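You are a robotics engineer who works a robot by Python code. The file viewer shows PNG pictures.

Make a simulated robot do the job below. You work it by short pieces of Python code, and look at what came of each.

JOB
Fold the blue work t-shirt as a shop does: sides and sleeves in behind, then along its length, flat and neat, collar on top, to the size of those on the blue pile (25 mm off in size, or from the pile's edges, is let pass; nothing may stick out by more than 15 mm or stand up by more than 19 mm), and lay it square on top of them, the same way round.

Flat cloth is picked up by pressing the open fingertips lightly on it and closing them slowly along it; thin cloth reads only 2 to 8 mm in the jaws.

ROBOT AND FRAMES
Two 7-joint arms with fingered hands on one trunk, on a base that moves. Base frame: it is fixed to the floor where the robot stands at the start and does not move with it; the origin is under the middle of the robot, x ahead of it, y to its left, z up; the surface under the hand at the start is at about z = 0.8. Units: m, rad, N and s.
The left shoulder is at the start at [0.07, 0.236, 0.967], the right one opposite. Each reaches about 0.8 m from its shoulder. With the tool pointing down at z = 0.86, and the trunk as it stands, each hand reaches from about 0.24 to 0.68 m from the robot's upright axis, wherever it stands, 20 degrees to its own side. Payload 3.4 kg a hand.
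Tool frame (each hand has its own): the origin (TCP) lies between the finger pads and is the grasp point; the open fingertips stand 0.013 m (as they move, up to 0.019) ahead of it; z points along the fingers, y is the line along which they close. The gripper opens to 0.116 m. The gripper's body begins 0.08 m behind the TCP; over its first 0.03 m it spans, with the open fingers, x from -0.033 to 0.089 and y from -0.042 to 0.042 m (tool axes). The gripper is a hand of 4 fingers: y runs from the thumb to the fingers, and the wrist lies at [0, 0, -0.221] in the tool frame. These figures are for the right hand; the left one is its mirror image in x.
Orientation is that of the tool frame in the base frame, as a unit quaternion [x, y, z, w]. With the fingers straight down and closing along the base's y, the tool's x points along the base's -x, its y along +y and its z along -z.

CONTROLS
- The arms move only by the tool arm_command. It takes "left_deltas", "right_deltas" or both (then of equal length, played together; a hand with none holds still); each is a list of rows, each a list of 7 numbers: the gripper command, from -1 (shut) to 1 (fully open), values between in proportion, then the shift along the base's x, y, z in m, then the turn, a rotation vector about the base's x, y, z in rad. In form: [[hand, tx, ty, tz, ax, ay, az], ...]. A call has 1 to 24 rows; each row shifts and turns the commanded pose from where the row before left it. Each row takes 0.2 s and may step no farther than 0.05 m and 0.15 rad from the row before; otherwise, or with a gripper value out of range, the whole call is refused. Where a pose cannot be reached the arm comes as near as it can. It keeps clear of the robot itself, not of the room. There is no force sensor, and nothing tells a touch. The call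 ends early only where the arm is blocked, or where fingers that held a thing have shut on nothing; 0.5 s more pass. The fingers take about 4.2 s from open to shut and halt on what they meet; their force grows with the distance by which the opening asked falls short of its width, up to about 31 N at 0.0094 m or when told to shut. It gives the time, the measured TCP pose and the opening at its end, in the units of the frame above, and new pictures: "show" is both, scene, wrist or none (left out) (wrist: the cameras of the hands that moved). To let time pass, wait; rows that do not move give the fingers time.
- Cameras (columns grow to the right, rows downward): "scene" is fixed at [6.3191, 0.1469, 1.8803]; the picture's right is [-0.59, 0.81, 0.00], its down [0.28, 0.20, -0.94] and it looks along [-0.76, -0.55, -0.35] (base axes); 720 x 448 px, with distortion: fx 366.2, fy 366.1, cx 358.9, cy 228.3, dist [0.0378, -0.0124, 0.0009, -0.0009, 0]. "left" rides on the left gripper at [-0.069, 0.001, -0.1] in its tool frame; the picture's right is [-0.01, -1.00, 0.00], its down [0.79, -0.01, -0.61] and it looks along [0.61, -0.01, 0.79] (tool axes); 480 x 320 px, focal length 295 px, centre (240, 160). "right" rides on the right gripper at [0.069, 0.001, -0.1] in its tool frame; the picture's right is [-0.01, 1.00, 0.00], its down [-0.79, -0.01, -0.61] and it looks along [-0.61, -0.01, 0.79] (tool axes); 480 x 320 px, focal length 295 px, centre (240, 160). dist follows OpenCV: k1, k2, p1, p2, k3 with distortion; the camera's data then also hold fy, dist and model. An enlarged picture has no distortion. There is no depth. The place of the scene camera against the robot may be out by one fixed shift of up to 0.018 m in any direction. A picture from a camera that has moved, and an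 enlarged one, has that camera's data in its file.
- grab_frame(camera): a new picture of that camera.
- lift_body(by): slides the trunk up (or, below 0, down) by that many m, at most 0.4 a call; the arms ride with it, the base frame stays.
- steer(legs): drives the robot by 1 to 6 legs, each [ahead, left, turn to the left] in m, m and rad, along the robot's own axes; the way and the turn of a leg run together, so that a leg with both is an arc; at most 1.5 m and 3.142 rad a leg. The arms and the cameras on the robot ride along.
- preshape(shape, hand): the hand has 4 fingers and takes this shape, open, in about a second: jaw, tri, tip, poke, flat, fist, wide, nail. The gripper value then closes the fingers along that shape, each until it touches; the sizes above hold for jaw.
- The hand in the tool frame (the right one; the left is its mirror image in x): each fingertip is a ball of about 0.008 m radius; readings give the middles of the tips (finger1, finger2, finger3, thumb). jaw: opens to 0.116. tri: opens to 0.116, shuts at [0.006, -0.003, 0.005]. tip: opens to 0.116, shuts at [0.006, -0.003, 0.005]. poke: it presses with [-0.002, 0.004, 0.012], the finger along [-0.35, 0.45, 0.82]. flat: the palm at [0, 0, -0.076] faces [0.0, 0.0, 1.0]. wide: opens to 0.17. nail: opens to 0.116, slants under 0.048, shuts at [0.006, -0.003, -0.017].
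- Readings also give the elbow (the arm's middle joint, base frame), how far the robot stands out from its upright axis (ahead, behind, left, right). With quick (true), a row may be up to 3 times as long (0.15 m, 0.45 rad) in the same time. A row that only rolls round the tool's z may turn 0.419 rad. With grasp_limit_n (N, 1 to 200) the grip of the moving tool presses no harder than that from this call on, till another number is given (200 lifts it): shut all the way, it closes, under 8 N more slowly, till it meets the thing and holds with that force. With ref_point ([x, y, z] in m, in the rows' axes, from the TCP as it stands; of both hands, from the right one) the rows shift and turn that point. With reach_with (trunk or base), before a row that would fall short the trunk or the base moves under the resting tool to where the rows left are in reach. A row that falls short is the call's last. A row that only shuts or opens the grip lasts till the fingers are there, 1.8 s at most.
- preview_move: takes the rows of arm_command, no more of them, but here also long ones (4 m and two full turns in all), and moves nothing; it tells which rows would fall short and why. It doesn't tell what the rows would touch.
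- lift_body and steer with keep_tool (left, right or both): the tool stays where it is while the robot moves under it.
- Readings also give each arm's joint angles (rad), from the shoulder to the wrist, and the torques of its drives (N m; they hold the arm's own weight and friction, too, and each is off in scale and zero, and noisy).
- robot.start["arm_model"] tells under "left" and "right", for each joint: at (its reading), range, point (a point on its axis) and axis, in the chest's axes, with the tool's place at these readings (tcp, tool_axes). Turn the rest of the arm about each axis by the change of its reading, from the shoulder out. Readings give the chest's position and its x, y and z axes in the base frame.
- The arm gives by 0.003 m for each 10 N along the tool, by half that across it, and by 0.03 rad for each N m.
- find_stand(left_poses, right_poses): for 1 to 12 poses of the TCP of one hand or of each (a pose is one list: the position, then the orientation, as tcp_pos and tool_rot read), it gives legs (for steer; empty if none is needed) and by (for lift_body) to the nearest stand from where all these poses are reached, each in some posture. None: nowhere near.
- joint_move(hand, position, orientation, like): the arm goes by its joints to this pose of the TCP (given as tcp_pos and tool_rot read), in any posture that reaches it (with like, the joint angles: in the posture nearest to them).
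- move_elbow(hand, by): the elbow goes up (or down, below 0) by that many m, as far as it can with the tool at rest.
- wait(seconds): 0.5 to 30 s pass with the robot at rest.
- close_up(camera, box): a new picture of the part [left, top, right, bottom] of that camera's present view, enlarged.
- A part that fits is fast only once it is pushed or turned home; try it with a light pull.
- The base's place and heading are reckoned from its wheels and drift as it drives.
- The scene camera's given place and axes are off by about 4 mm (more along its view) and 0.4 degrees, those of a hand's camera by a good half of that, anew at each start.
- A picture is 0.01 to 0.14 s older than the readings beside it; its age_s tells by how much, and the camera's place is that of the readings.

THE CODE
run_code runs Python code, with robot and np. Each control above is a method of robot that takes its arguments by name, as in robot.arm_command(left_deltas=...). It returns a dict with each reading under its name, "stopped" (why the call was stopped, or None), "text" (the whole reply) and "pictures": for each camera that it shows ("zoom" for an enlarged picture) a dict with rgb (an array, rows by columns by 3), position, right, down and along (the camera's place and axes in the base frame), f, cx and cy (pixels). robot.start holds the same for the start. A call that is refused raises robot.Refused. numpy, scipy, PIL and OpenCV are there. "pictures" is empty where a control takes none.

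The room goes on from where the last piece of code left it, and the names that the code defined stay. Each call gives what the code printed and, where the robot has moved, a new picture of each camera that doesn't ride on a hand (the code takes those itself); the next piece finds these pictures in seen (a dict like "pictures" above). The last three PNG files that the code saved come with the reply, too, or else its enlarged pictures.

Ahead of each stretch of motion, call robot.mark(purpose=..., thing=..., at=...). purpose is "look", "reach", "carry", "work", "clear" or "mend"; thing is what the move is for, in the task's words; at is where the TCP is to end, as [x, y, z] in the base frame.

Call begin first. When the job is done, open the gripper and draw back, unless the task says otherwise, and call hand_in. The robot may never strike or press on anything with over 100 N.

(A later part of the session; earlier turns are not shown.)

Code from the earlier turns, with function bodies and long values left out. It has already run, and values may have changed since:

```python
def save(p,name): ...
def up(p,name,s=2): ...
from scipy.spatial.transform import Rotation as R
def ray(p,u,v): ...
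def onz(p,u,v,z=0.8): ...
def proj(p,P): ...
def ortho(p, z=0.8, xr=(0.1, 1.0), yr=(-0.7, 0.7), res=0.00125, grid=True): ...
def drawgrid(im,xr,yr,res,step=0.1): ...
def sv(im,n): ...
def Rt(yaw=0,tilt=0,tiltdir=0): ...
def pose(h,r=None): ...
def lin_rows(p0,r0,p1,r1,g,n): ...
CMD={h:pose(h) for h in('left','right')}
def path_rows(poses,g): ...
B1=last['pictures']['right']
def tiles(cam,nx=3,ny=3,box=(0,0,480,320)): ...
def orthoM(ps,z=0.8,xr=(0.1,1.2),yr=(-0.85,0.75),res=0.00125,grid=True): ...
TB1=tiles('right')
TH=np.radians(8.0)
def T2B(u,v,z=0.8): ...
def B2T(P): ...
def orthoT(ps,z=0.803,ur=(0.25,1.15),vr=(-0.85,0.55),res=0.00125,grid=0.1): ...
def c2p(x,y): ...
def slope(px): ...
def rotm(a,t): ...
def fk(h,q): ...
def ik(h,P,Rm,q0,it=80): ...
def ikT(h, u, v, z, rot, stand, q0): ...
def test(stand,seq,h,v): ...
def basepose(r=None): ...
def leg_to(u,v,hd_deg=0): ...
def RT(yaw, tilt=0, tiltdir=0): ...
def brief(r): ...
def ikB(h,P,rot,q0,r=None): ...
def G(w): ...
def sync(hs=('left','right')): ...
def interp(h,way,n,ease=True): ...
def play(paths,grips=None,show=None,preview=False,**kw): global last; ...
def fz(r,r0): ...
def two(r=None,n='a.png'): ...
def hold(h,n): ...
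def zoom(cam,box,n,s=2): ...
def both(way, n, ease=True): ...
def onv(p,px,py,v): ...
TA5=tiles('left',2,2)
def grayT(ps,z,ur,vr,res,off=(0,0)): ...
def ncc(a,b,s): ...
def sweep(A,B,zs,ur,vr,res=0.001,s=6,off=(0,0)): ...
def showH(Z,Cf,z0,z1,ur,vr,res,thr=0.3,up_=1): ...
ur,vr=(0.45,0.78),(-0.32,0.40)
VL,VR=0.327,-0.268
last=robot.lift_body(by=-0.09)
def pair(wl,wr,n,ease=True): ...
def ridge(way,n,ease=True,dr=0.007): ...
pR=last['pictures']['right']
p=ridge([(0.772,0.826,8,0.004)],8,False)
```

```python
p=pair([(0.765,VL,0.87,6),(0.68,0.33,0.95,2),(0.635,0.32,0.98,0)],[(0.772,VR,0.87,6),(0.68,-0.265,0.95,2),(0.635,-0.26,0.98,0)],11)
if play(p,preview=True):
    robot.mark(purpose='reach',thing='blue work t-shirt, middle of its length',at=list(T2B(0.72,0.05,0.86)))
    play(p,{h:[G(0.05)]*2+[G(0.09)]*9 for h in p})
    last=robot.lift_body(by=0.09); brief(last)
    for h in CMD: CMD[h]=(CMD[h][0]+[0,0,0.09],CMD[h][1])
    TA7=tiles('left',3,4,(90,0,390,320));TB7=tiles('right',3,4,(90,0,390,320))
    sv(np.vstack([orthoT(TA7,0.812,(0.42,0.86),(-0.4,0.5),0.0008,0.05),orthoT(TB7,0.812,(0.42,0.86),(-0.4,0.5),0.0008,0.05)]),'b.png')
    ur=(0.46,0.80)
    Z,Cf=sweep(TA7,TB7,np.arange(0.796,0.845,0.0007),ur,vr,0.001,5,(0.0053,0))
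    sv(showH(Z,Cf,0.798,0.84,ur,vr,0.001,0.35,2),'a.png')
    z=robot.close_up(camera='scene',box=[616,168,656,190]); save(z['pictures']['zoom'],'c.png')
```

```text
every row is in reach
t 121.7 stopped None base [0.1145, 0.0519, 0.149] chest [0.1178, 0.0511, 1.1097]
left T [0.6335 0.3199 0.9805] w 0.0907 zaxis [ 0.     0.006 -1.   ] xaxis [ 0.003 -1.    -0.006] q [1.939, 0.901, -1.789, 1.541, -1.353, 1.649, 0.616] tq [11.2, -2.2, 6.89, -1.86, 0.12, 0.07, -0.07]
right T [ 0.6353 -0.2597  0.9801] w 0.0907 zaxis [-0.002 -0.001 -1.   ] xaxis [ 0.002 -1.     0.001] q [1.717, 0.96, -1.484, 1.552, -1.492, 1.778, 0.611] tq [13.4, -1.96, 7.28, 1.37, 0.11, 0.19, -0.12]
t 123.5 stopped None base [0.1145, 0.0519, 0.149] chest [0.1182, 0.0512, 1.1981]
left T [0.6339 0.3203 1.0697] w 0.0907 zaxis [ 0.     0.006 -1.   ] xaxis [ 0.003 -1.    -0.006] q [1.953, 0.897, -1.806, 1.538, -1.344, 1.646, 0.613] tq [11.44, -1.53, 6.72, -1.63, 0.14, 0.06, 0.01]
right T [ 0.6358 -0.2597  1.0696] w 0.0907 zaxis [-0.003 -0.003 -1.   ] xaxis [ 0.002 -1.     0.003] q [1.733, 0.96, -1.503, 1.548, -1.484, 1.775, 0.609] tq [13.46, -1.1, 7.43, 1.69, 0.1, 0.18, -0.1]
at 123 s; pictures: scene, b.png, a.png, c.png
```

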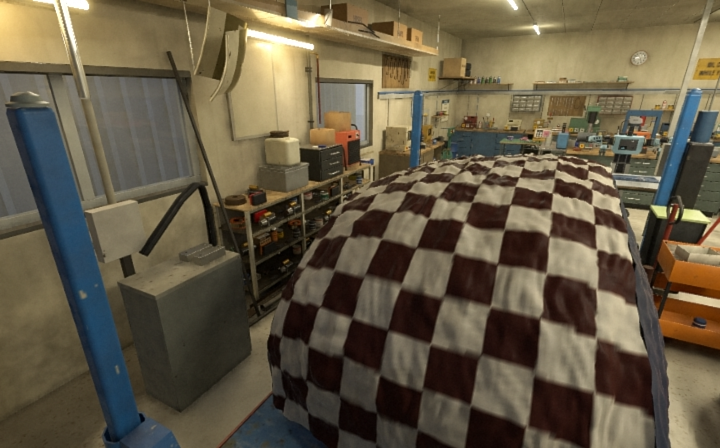

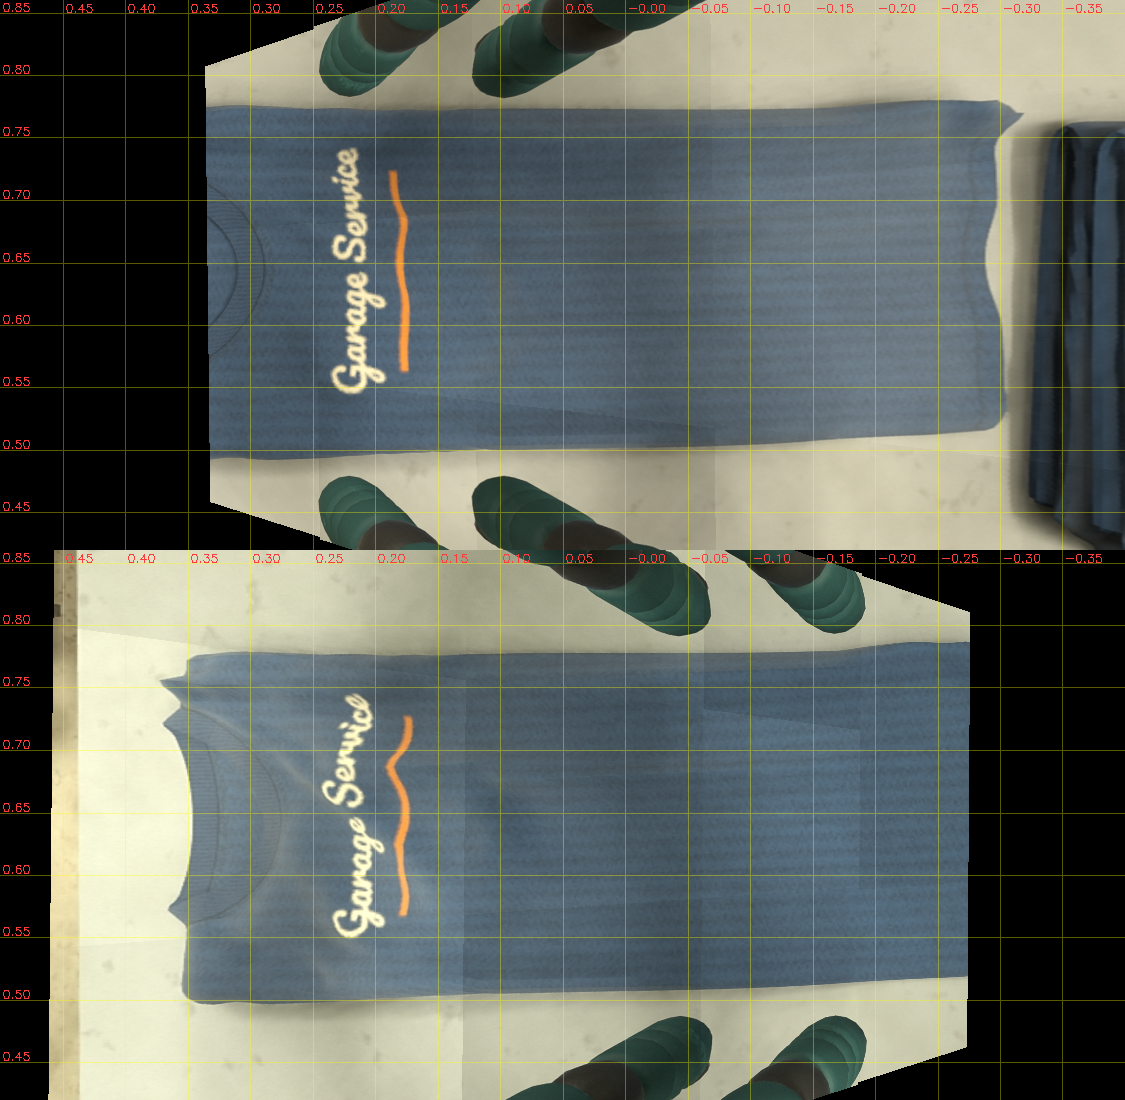

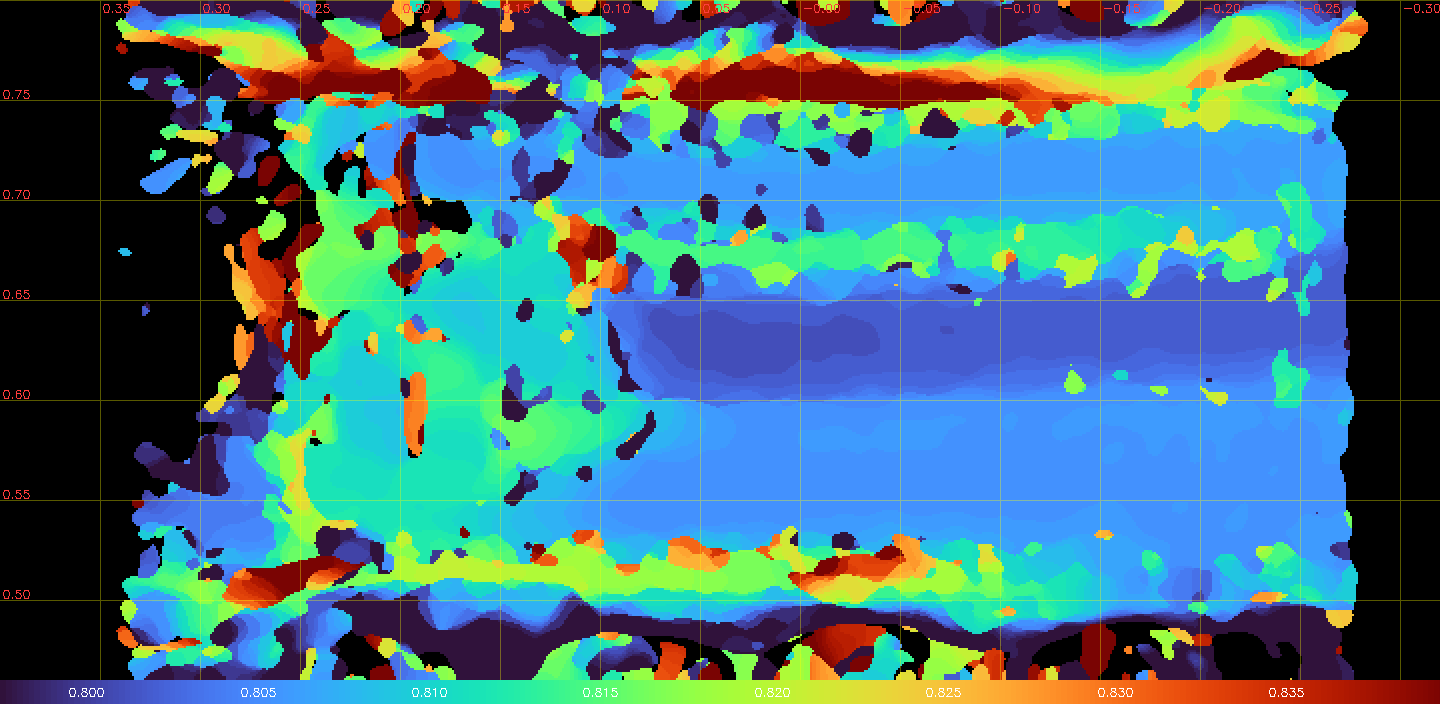

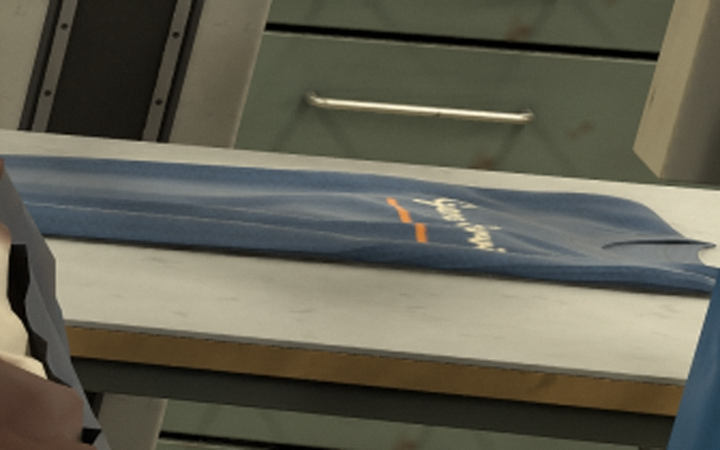

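```python
def tst(stand,items):
    print('stand',stand)
    q={h:np.array(last[h+'_joint angles']) for h in CMD}
    for name,c,z,ang,tl in items:
        d=np.array([np.cos(np.radians(ang)),np.sin(np.radians(ang))])*0.0815
        for h,sg in(('left',1),('right',-1)):
            q[h],ep,er,el=ikT(h,c[0]+sg*d[0],c[1]+sg*d[1],z,Rt(ang,tl,0),stand,q[h])
            e=R.from_euler('z',stand[2],degrees=True).apply(el)+[stand[0],stand[1],stand[3]]
            print('  ',name,h,q[h].round(2),'err %.3f %.2f'%(ep,er),'elb',e.round(2))
for st in ((0.16,-0.06,0,1.2),(0.15,-0.02,-15,1.2),(0.16,0.05,-25,1.2)):
    tst(st,[('pinch',(0.64,0.03),0.817,0,0),('up',(0.62,0.03),1.0,10,0)])
tst((0.15,-0.02,-15,1.4),[('top',(0.6,0.0),1.2,30,0),('top',(0.52,-0.1),1.2,75,0)])
tst((0.08,-0.44,0,1.4),[('start',(0.385,-0.49),1.17,90,-10),('mid',(0.55,-0.49),1.06,90,-10)])
tst((0.22,-0.44,0,1.2),[('mid',(0.6,-0.49),1.0,90,-10),('end',(0.75,-0.49),0.858,90,-10),('end',(0.78,-0.49),0.858,90,0)])
# base outline from the first look
for zz in (0.15,0.25,0.3): print(zz,onz(B1,172,281,zz).round(3),onz(B1,168,319,zz).round(3))
```

```text
stand (0.16, -0.06, 0, 1.2)
   pinch left [ 1.3   0.22 -1.66  0.95 -1.7   1.3  -0.82] err 0.000 0.00 elb [0.49 0.21 1.12]
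   pinch right [ 1.06 -0.03 -1.51  1.31 -2.08  1.51  2.92] err 0.000 0.00 elb [ 0.47 -0.26  1.07]
   up left [ 1.72  0.42 -1.74  1.32 -1.4   1.5  -0.51] err 0.000 0.00 elb [0.49 0.26 1.24]
   up right [ 2.1  -0.04 -2.01  1.6  -1.    1.16  2.8 ] err 0.000 0.00 elb [ 0.47 -0.26  1.33]
stand (0.15, -0.02, -15, 1.2)
   pinch left [ 1.28  0.59 -1.64  1.26 -1.74  1.28 -0.6 ] err 0.000 0.00 elb [0.53 0.25 1.13]
   pinch right [ 1.15 -0.28 -1.64  1.06 -1.95  1.42  2.69] err 0.000 0.00 elb [ 0.4  -0.23  1.09]
   up left [ 1.73  0.76 -1.72  1.57 -1.45  1.53 -0.33] err 0.000 0.00 elb [0.53 0.3  1.23]
   up right [ 1.91 -0.19 -1.82  1.4  -1.18  1.34  2.63] err 0.000 0.00 elb [ 0.42 -0.26  1.28]
stand (0.16, 0.05, -25, 1.2)
   pinch left [ 1.26  0.71 -1.62  1.4  -1.77  1.28 -0.41] err 0.000 0.00 elb [0.58 0.28 1.13]
   pinch right [ 1.16 -0.25 -1.67  1.14 -1.93  1.41  2.57] err 0.000 0.00 elb [ 0.37 -0.21  1.1 ]
   up left [ 1.73  0.87 -1.71  1.69 -1.47  1.54 -0.14] err 0.000 0.00 elb [0.58 0.32 1.23]
   up right [ 1.89 -0.15 -1.79  1.46 -1.22  1.35  2.5 ] err 0.000 0.00 elb [ 0.38 -0.24  1.28]
stand (0.15, -0.02, -15, 1.4)
   top left [ 1.74  0.8  -1.72  1.71 -1.46  1.53  0.11] err 0.000 0.00 elb [0.52 0.31 1.43]
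   top right [ 1.88  0.03 -1.79  1.62 -1.26  1.35  2.31] err 0.000 0.00 elb [ 0.41 -0.32  1.48]
   top left [ 1.8   0.7  -1.74  2.09 -1.42  1.47  1.37] err 0.000 0.00 elb [0.53 0.28 1.45]
   top right [ 1.82  0.56 -1.75  2.02 -1.4   1.44  1.43] err 0.000 0.00 elb [ 0.35 -0.44  1.46]
stand (0.08, -0.44, 0, 1.4)
   start left [ 1.74  0.46 -1.77  2.08 -1.31  1.39  1.56] err 0.000 0.00 elb [ 0.4  -0.11  1.44]
   start right [ 1.69  0.85 -1.74  2.27 -1.38  1.49  1.39] err 0.000 0.00 elb [ 0.35 -0.86  1.42]
   mid left [ 1.4   0.24 -1.73  1.25 -1.51  1.43  1.01] err 0.000 0.00 elb [ 0.42 -0.17  1.35]
   mid right [ 1.4   0.54 -1.72  1.45 -1.55  1.43  0.91] err 0.000 0.00 elb [ 0.39 -0.79  1.35]
stand (0.22, -0.44, 0, 1.2)
   mid left [ 1.8   0.41 -1.77  1.79 -1.21  1.47  1.32] err 0.000 0.00 elb [ 0.54 -0.12  1.26]
   mid right [ 1.79  0.75 -1.76  1.97 -1.27  1.54  1.19] err 0.000 0.00 elb [ 0.5  -0.84  1.24]
   end left [ 1.37  0.03 -1.67  0.78 -1.51  1.48  0.75] err 0.000 0.00 elb [ 0.56 -0.22  1.14]
   end right [ 1.39  0.35 -1.7   1.06 -1.51  1.46  0.7 ] err 0.000 0.00 elb [ 0.55 -0.74  1.15]
   end left [ 1.37  0.08 -1.67  0.88 -1.65  1.36  0.82] err 0.000 0.00 elb [ 0.56 -0.21  1.15]
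   end right [ 1.38  0.39 -1.67  1.13 -1.66  1.35  0.76] err 0.000 0.00 elb [ 0.55 -0.75  1.15]
0.15 [ 0.126 -0.22   0.15 ] [-0.047 -0.221  0.15 ]
0.25 [ 0.163 -0.231  0.25 ] [ 0.003 -0.232  0.25 ]
0.3 [ 0.181 -0.237  0.3  ] [ 0.027 -0.237  0.3  ]
at 123 s; pictures: none, as the robot has not moved
```

```python
robot.mark(purpose='reach',thing='blue work t-shirt, middle of its length',at=list(T2B(0.721,0.03,0.86)))
last=robot.steer(legs=[leg_to(0.16,-0.02,-12)]); brief(last); sync()
p={'left':interp('left',[(T2B(0.735,0.13,0.98),RT(30)),(T2B(0.721,0.03,0.90),RT(0))],18),'right':interp('right',[(T2B(0.565,-0.08,0.98),RT(30)),(T2B(0.558,0.03,0.90),RT(0))],18)}
if play(p,preview=True):
    play(p,{h:G(0.048) for h in p},show='wrist'); two(n='a.png')
    sv(np.hstack([orthoT(last['pictures'][h],0.808,(0.42,0.86),(-0.35,0.45),0.001,0.05) for h in('left','right')]),'b.png')
```

```text
t 125.6 stopped None base [0.1612, 0.0008, -0.07] chest [0.1655, 0.0005, 1.1981]
left T [0.7243 0.1437 1.0703] w 0.0907 zaxis [ 0.001  0.003 -1.   ] xaxis [-0.218 -0.976 -0.003] q [1.953, 0.897, -1.805, 1.538, -1.342, 1.646, 0.613] tq [11.23, -2.16, 6.34, -1.46, 0.05, 0.01, 0.01]
right T [ 0.5982 -0.4223  1.0701] w 0.0907 zaxis [-0.004 -0.001 -1.   ] xaxis [-0.218 -0.976  0.002] q [1.733, 0.958, -1.501, 1.548, -1.482, 1.775, 0.609] tq [12.56, -1.2, 7.21, 1.93, 0.01, 0.06, -0.11]
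every row is in reach
t 130.6 stopped None base [0.1612, 0.0008, -0.07] chest [0.1656, 0.0019, 1.1965]
left T [0.7208 0.0302 0.8998] w 0.0482 zaxis [-0.002 -0.002 -1.   ] xaxis [-1.    -0.     0.002] q [1.613, 0.583, -1.861, 1.424, -1.496, 1.311, -0.532] tq [12.81, 0.13, 6.51, -1.29, 0.09, 0.0, -0.05]
right T [0.5574 0.0301 0.9006] w 0.0479 zaxis [ 0.004 -0.004 -1.   ] xaxis [-1.    -0.005 -0.004] q [1.464, -0.154, -1.698, 1.37, -1.66, 1.443, 2.892] tq [12.89, -1.3, 7.05, 2.4, 0.08, 0.14, -0.12]
at 131 s; pictures: scene, a.png, b.png
```

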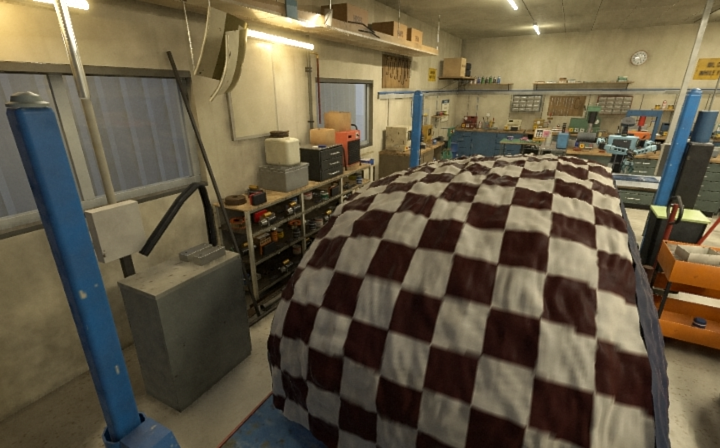

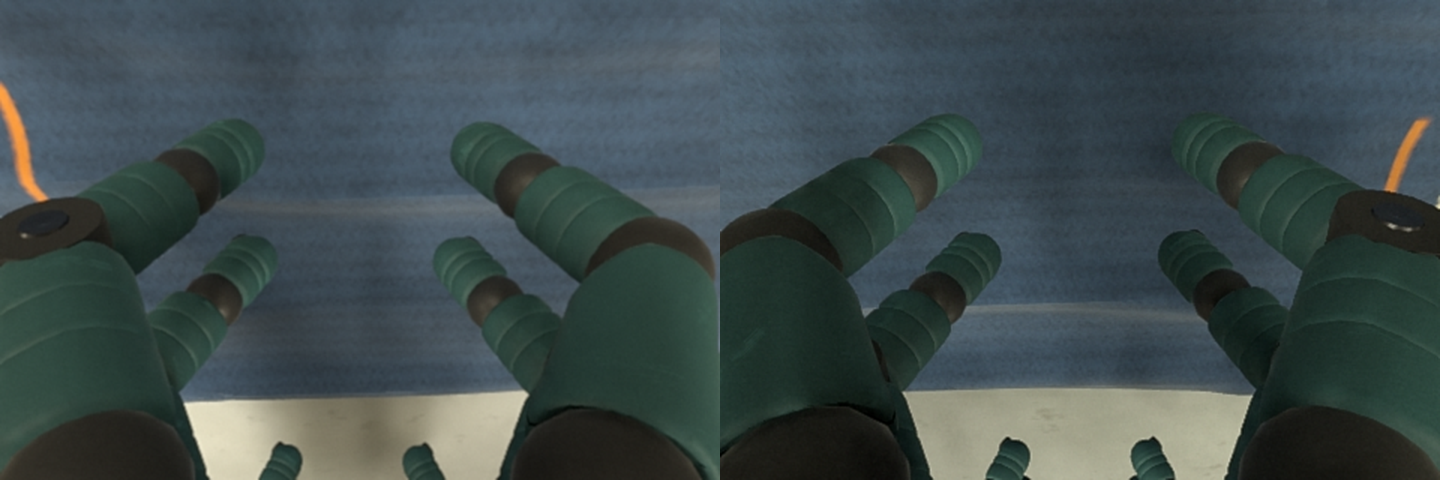

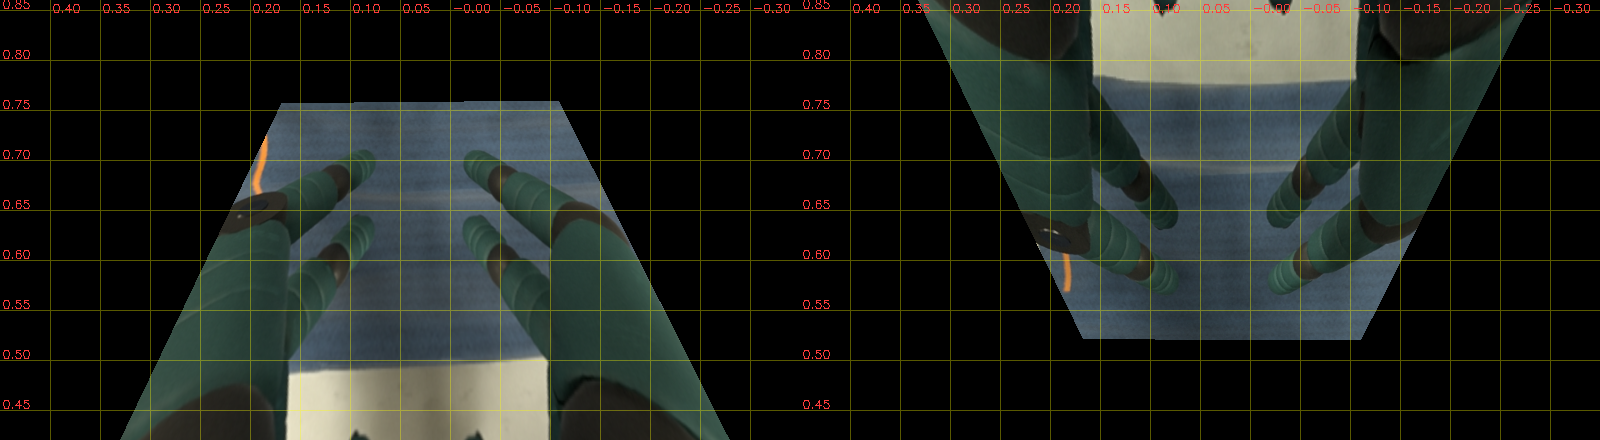

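```python
r0=last
p={'left':interp('left',[(T2B(0.720,0.035,0.83),RT(1)),(T2B(0.720,0.035,0.8135),RT(1))],7),'right':interp('right',[(T2B(0.559,0.033,0.83),RT(1)),(T2B(0.559,0.033,0.8135),RT(1))],7)}
if play(p,preview=True):
    play(p,show='wrist'); print(fz(last,r0)); two(n='a.png')
```

```text
every row is in reach
t 132.5 stopped None base [0.1612, 0.0008, -0.07] chest [0.1635, 0.0017, 1.197]
left T [0.7193 0.0351 0.8169] w 0.0486 zaxis [ 0.006 -0.004 -1.   ] xaxis [-1.    -0.017 -0.006] q [1.456, 0.534, -1.906, 1.314, -1.574, 1.159, -0.543] tq [8.5, -0.84, 3.47, -0.48, 0.43, -0.13, -0.03]
right T [0.5585 0.0332 0.8168] w 0.0482 zaxis [ 0.004 -0.004 -1.   ] xaxis [-1.    -0.015 -0.004] q [1.314, -0.216, -1.824, 1.21, -1.749, 1.306, 2.827] tq [8.57, -3.1, 3.8, 2.84, 0.49, -0.01, -0.14]
{'left': 9.6, 'right': 11.1}
at 132 s; pictures: scene, a.png
```

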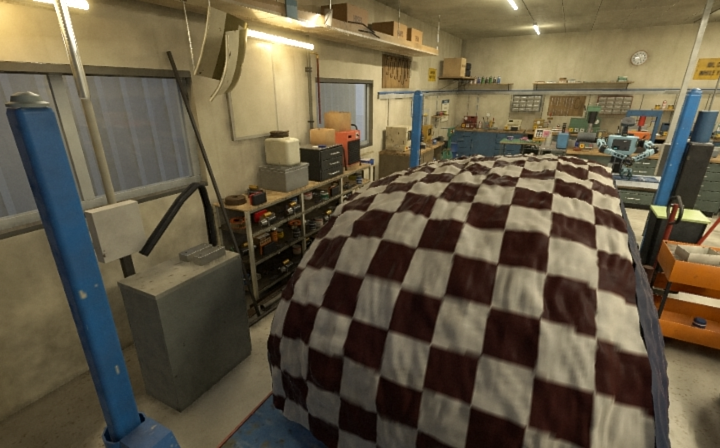

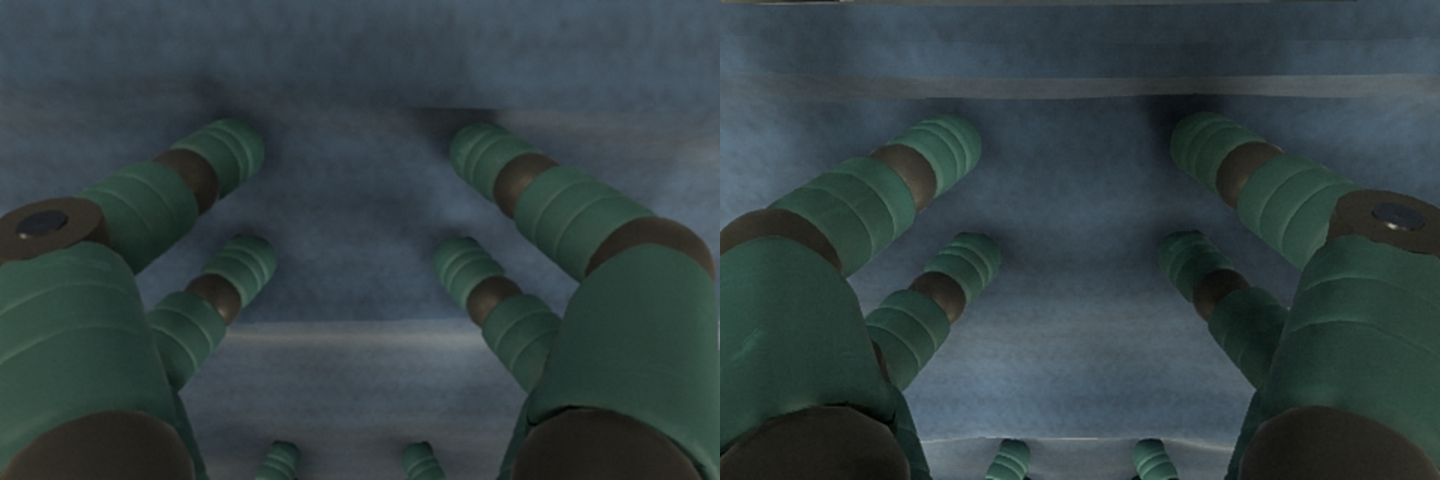

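```python
robot.mark(purpose='work',thing='blue work t-shirt, pinch the half-fold line',at=list(CMD['left'][0]))
gs=[G(w) for w in np.linspace(0.048,0.006,11)[1:]]+[-1,-1]
play({h:hold(h,12) for h in CMD},{h:gs for h in CMD},show='wrist'); print(fz(last,r0)); print(last['left_fingertips'],last['right_fingertips']); two()
zoom('left',[140,20,340,220],'b.png');zoom('right',[140,20,340,220],'c.png');
```

```text
t 137.2 stopped None base [0.1612, 0.0008, -0.07] chest [0.1643, 0.0017, 1.1966]
left T [0.7197 0.0354 0.8153] w 0.0158 zaxis [ 0.004 -0.004 -1.   ] xaxis [-1.    -0.019 -0.004] q [1.452, 0.534, -1.904, 1.312, -1.573, 1.157, -0.545] tq [10.74, 0.01, 4.36, -0.89, 0.05, -0.02, -0.1]
right T [0.5583 0.0329 0.8155] w 0.013 zaxis [ 0.002 -0.006 -1.   ] xaxis [-1.    -0.015 -0.002] q [1.314, -0.215, -1.824, 1.211, -1.749, 1.306, 2.827] tq [10.25, -2.03, 4.65, 2.83, 0.11, 0.02, -0.08]
{'left': 5.3, 'right': 7.6}
[[-0.0196, 0.009, 0.002], [0.0188, 0.01, 0.0018], [0.019, -0.0098, 0.0022], [-0.0183, -0.0118, 0.0027]] [[0.0189, 0.0082, 0.0021], [-0.0188, 0.009, 0.0031], [-0.0195, -0.0088, 0.0024], [0.0182, -0.0103, 0.0024]]
at 138 s; pictures: scene, a.png, b.png, c.png
```

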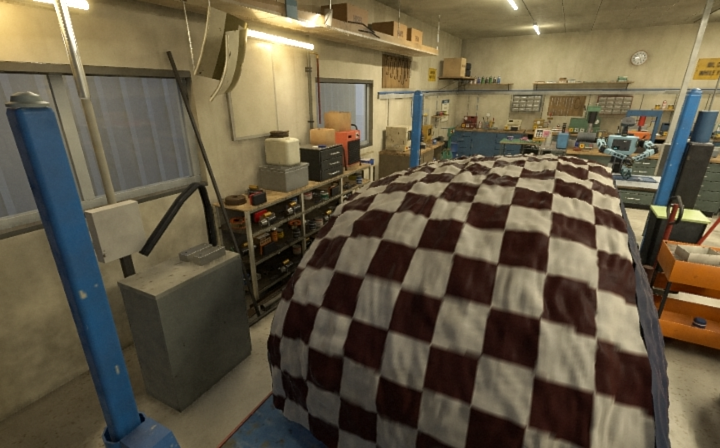

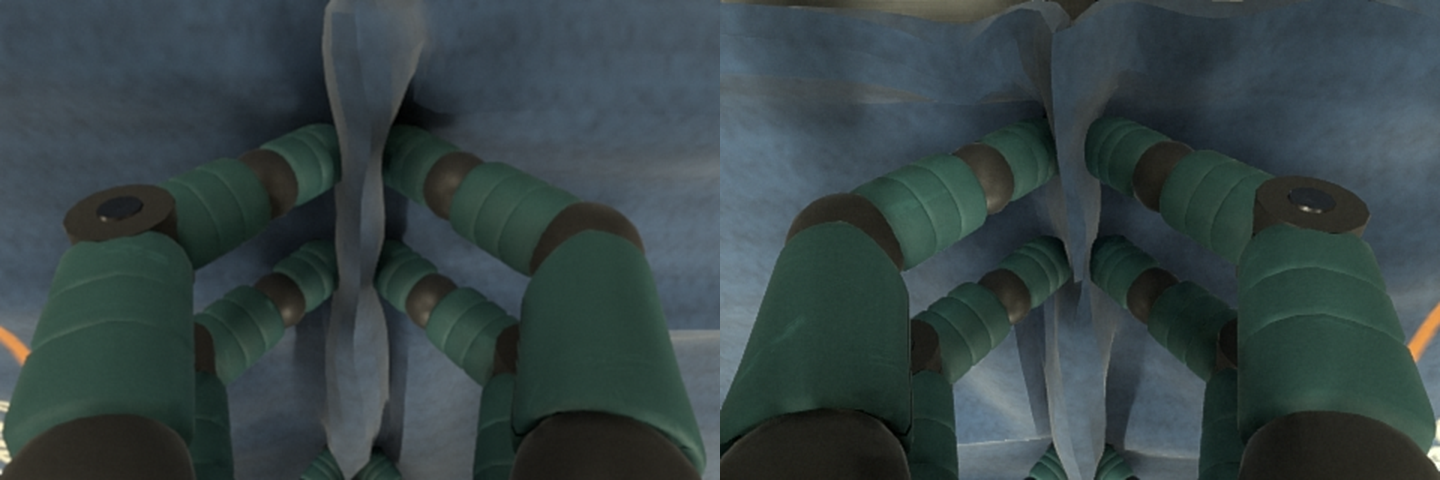

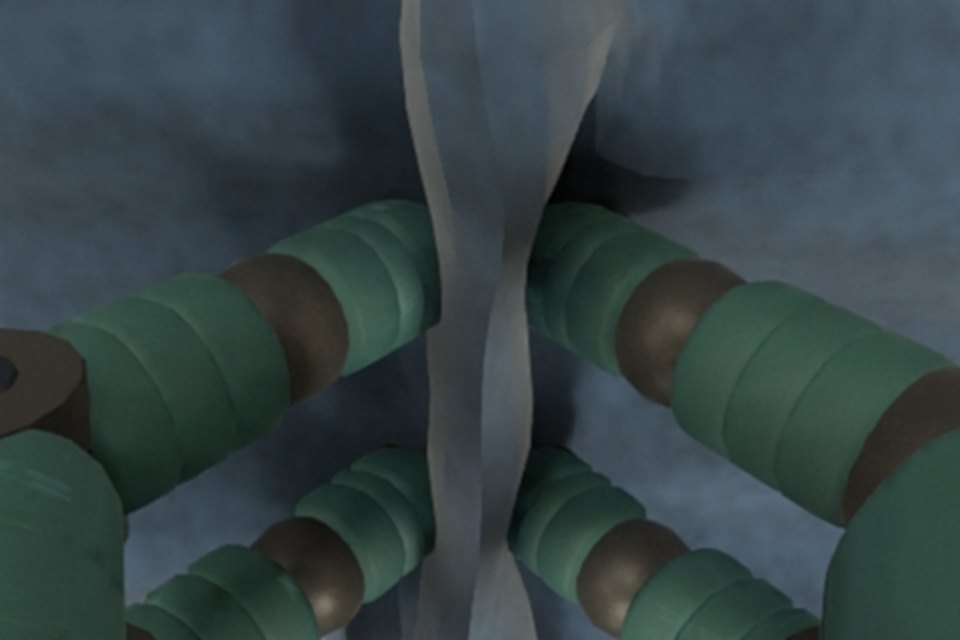

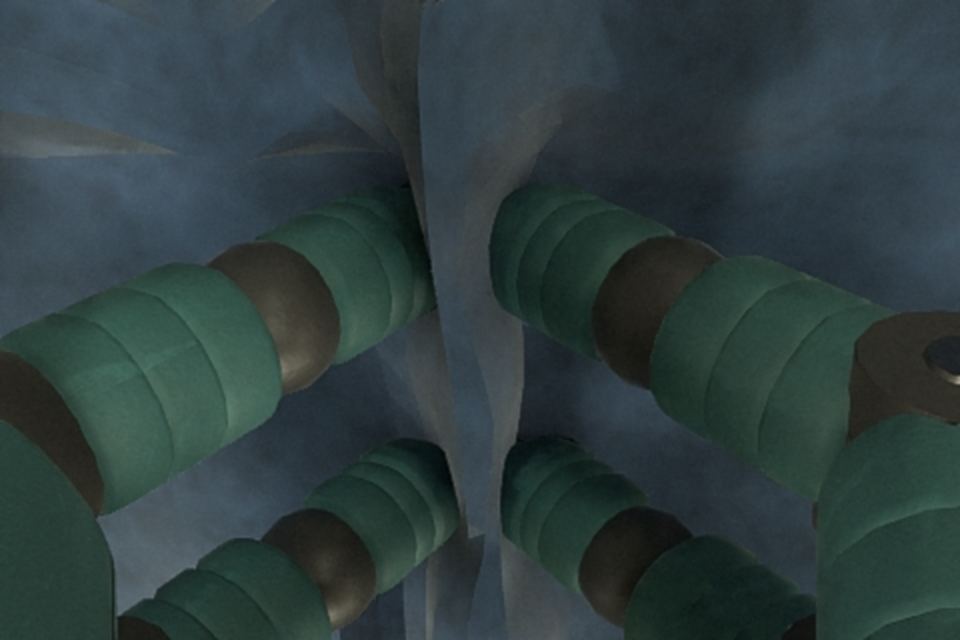

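```python
HS=0.0808
def held(way,n,ease=True):
    # way: (u,v,z,angle,tilt) of the point between both hands
    out={}
    for h,sg in(('left',1),('right',-1)):
        out[h]=interp(h,[(T2B(u+sg*HS*np.cos(np.radians(a)),v+sg*HS*np.sin(np.radians(a)),z),RT(a,t,a-90)) for u,v,z,a,t in way],n,ease)
    return out
p=held([(0.6395,0.034,0.94,1,0)],9)
if play(p,preview=True):
    robot.mark(purpose='work',thing='blue work t-shirt, lift it by its middle so that it folds in half',at=list(T2B(0.72,0.035,1.2)))
    play(p,show='wrist'); two()
    z=robot.close_up(camera='scene',box=[608,160,656,190]); save(z['pictures']['zoom'],'c.png')
```

```text
every row is in reach
t 143.0 stopped None base [0.1612, 0.0008, -0.07] chest [0.1656, 0.0022, 1.1979]
left T [0.72   0.0359 0.9398] w 0.0158 zaxis [ 0.002 -0.006 -1.   ] xaxis [-1.    -0.019 -0.002] q [1.679, 0.625, -1.829, 1.473, -1.466, 1.379, -0.513] tq [12.57, -0.16, 7.1, -0.89, 0.0, 0.0, -0.01]
right T [0.5591 0.0326 0.9402] w 0.013 zaxis [-0.    -0.006 -1.   ] xaxis [-1.    -0.015  0.   ] q [1.536, -0.155, -1.646, 1.379, -1.597, 1.499, 2.883] tq [13.1, -1.45, 6.94, 2.02, 0.24, 0.12, -0.11]
at 143 s; pictures: scene, a.png, c.png
```

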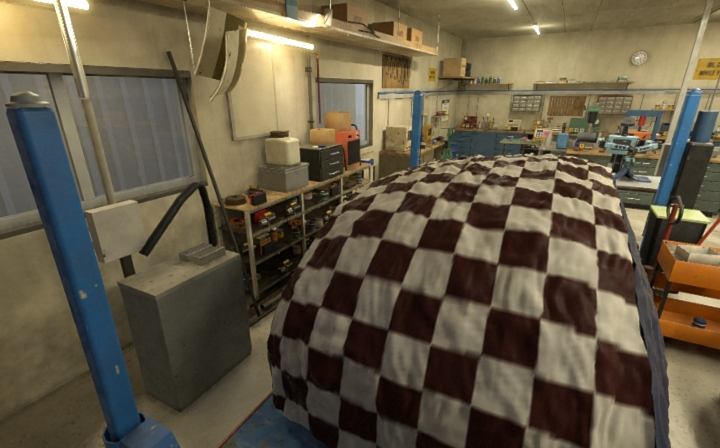

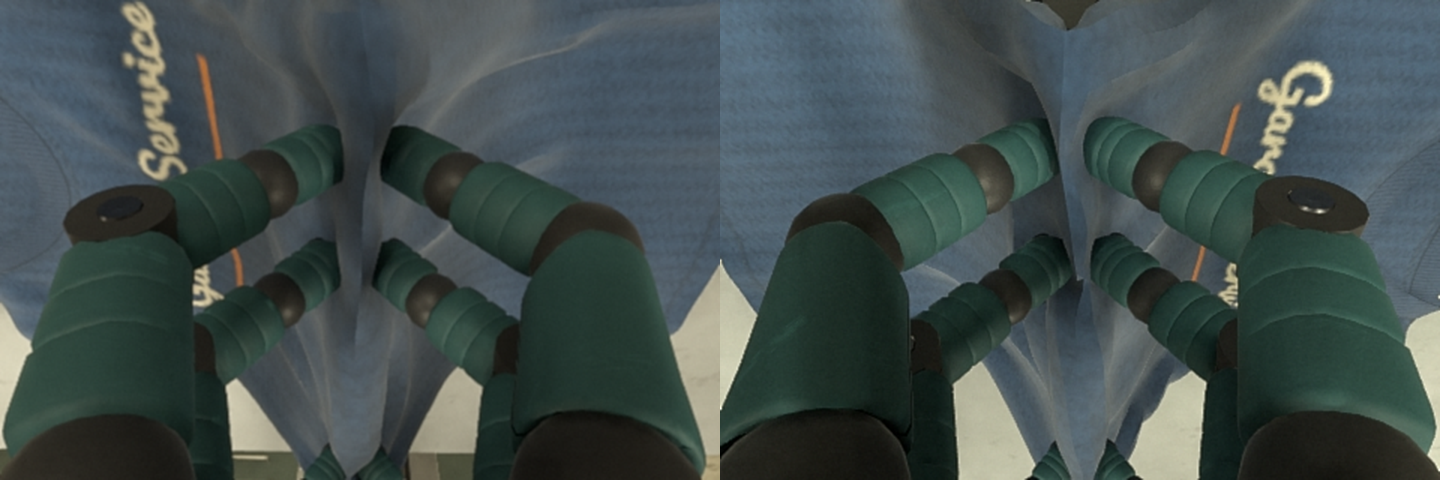

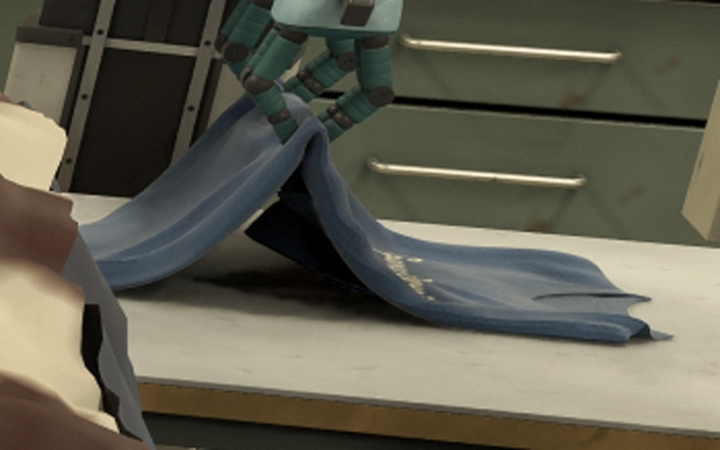

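```python
last=robot.lift_body(by=0.20); brief(last)
for h in CMD: CMD[h]=(CMD[h][0]+[0,0,0.20],CMD[h][1])
z=robot.close_up(camera='scene',box=[600,146,672,191]); save(z['pictures']['zoom'],'b.png')
p=held([(0.6395,0.034,1.205,1,0)],7)
if play(p,preview=True):
    play(p,show='wrist'); two()
    z=robot.close_up(camera='scene',box=[600,146,672,191]); save(z['pictures']['zoom'],'c.png')
```

```text
t 146.2 stopped None base [0.1612, 0.0008, -0.07] chest [0.1667, 0.0025, 1.399]
left T [0.7204 0.0366 1.1385] w 0.0158 zaxis [ 0.002 -0.004 -1.   ] xaxis [-1.    -0.019 -0.002] q [1.672, 0.627, -1.827, 1.475, -1.471, 1.379, -0.511] tq [13.51, 0.28, 6.99, -1.18, -0.01, 0.0, -0.08]
right T [0.5592 0.033  1.1386] w 0.0126 zaxis [-0.    -0.006 -1.   ] xaxis [-1.    -0.015  0.   ] q [1.531, -0.157, -1.649, 1.379, -1.6, 1.496, 2.885] tq [13.25, -0.6, 7.54, 2.5, 0.18, 0.18, -0.03]
every row is in reach
t 149.1 stopped None base [0.1612, 0.0008, -0.07] chest [0.1664, 0.0024, 1.399]
left T [0.7197 0.0359 1.2045] w 0.0158 zaxis [ 0.002 -0.004 -1.   ] xaxis [-1.    -0.019 -0.002] q [1.77, 0.635, -1.763, 1.482, -1.407, 1.508, -0.515] tq [13.25, 0.04, 7.03, -1.23, -0.03, -0.12, -0.01]
right T [0.5589 0.0332 1.2049] w 0.0126 zaxis [-0.    -0.006 -1.   ] xaxis [-1.    -0.015  0.   ] q [1.637, -0.154, -1.543, 1.384, -1.515, 1.604, 2.885] tq [12.57, -0.2, 7.29, 1.48, 0.12, 0.12, -0.08]
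at 149 s; pictures: scene, b.png, a.png, c.png
```

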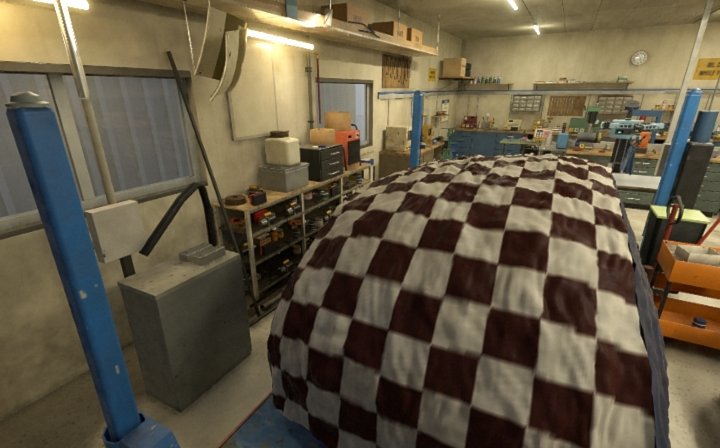

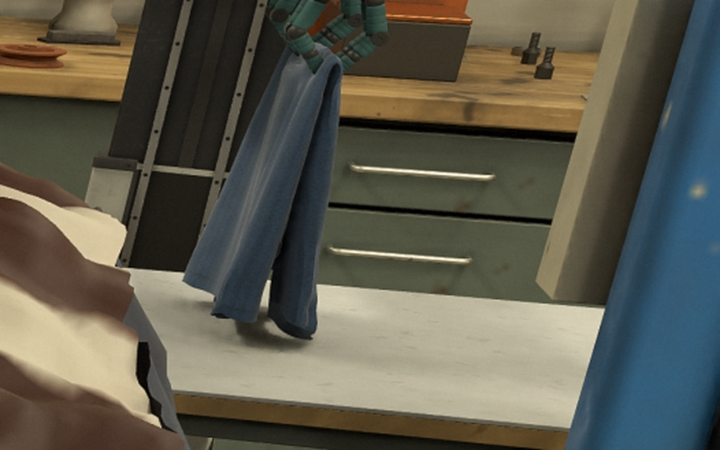

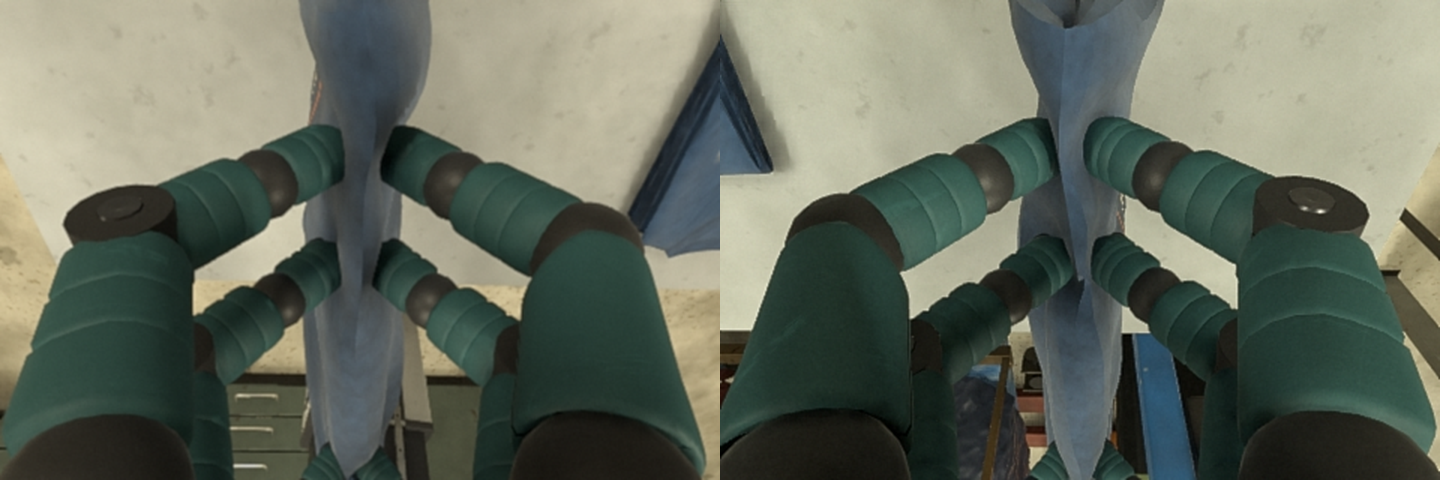

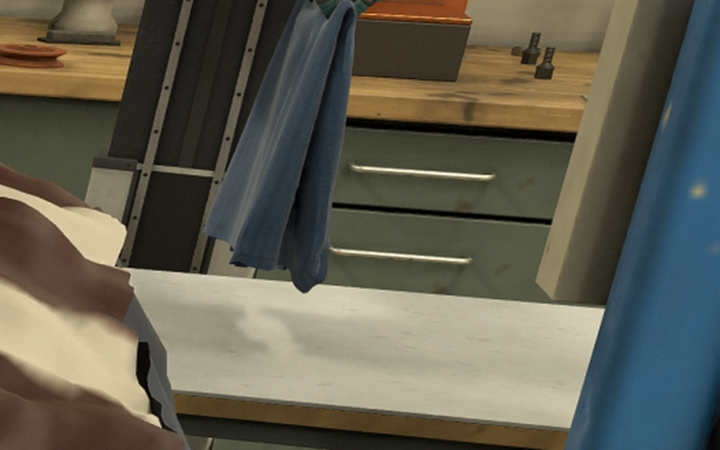

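```python
x,y,th=basepose(); hd=np.degrees(th-TH); c=B2T(np.array([x+0.335*np.cos(th)+0.05*np.sin(th),y+0.335*np.sin(th)-0.05*np.cos(th),0])); print(hd,c)
p=held([(0.585,-0.04,1.207,40,-3),(c[0],c[1],1.21,90+hd,-8)],24)
sv(np.hstack([orthoT(TA5,0.0,(-0.8,0.6),(-1.4,0.4),0.003,0.2),orthoT(TB1,0.0,(-0.8,0.6),(-1.4,0.4),0.003,0.2)]),'b.png')
if play(p,preview=True):
    robot.mark(purpose='carry',thing='blue work t-shirt, to the blue pile',at=list(T2B(0.39,-0.41,1.21)))
    play(p,show='wrist'); two()
    z=robot.close_up(camera='scene',box=[596,140,660,190]); save(z['pictures']['zoom'],'c.png')
```

```text
-12.010704565915763 [ 0.47700426 -0.14025956  0.        ]
every row is in reach
t 155.3 stopped None base [0.1612, 0.0008, -0.07] chest [0.1655, 0.0001, 1.3976]
left T [ 0.492  -0.0625  1.2097] w 0.0155 zaxis [-0.137  0.028 -0.99 ] xaxis [-0.206 -0.979  0.001] q [1.902, 0.445, -1.775, 2.018, -1.183, 1.401, 1.499] tq [10.15, 0.69, 6.53, -2.1, 0.26, 0.07, 0.06]
right T [ 0.4602 -0.2192  1.2094] w 0.013 zaxis [-0.132  0.029 -0.991] xaxis [-0.206 -0.978 -0.001] q [1.539, 0.836, -1.428, 2.21, -1.384, 1.707, 1.389] tq [10.4, -1.12, 6.58, 1.98, 0.2, 0.15, -0.17]
at 156 s; pictures: scene, b.png, a.png, c.png
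```

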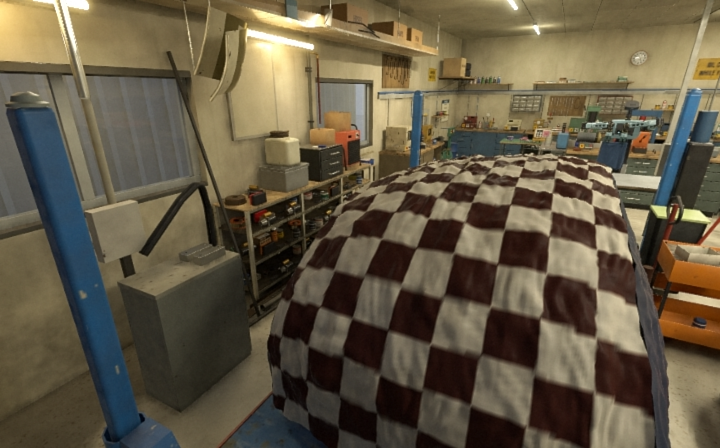

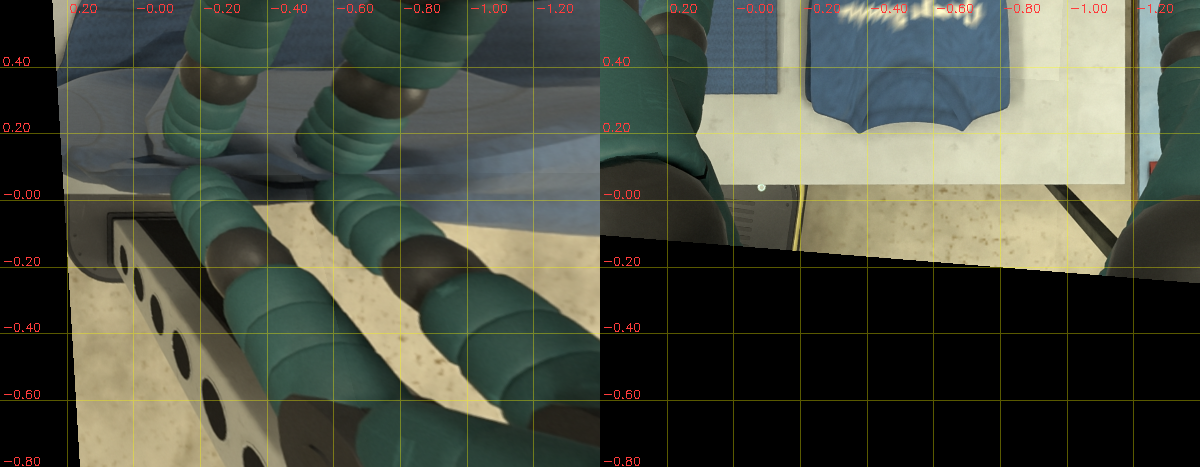

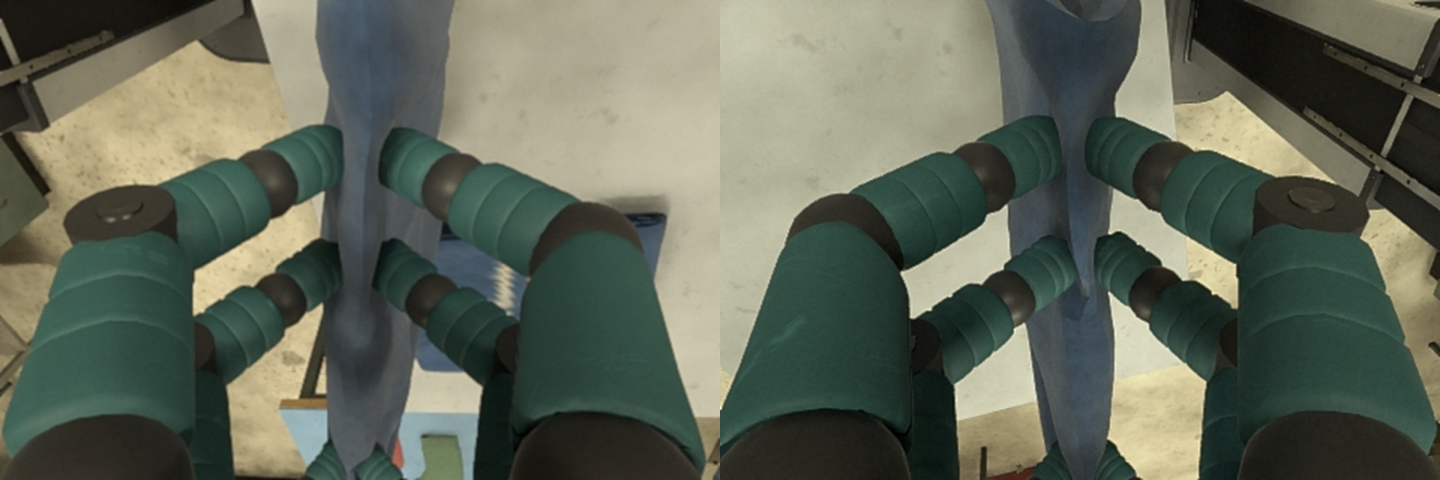

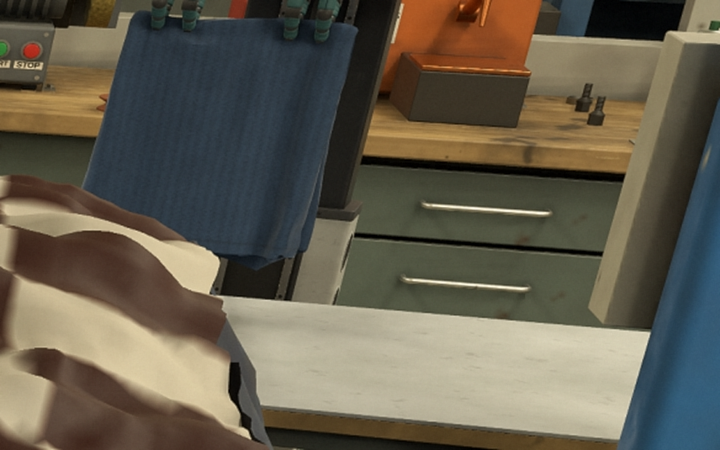

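```python
last=robot.steer(legs=[leg_to(0.055,-0.44,0)]); brief(last); sync()
last2=robot.wait(seconds=1.0)
TA8=tiles('left',3,2);TB8=tiles('right',3,2)
a=robot.grab_frame(camera='left')['pictures']['left'];b=robot.grab_frame(camera='right')['pictures']['right']
two({'pictures':{'left':a,'right':b}},'a.png')
sv(np.hstack([orthoT(T,0.833,(0.25,0.9),(-0.85,-0.15),0.001,0.05) for T in(TA8,TB8)]),'b.png')
```

```text
t 158.7 stopped None base [0.1094, -0.4252, 0.13] chest [0.1142, -0.4283, 1.3976]
left T [ 0.3839 -0.4112  1.21  ] w 0.0155 zaxis [-0.14   0.003 -0.99 ] xaxis [-0.006 -1.    -0.002] q [1.902, 0.45, -1.777, 2.018, -1.183, 1.401, 1.494] tq [10.07, 1.32, 5.92, -2.11, 0.27, 0.11, 0.1]
right T [ 0.3835 -0.5712  1.2095] w 0.013 zaxis [-0.136  0.001 -0.991] xaxis [-0.006 -1.    -0.001] q [1.539, 0.829, -1.428, 2.206, -1.382, 1.707, 1.391] tq [11.19, -1.14, 6.66, 1.85, 0.21, 0.16, -0.17]
at 160 s; pictures: scene, a.png, b.png
```

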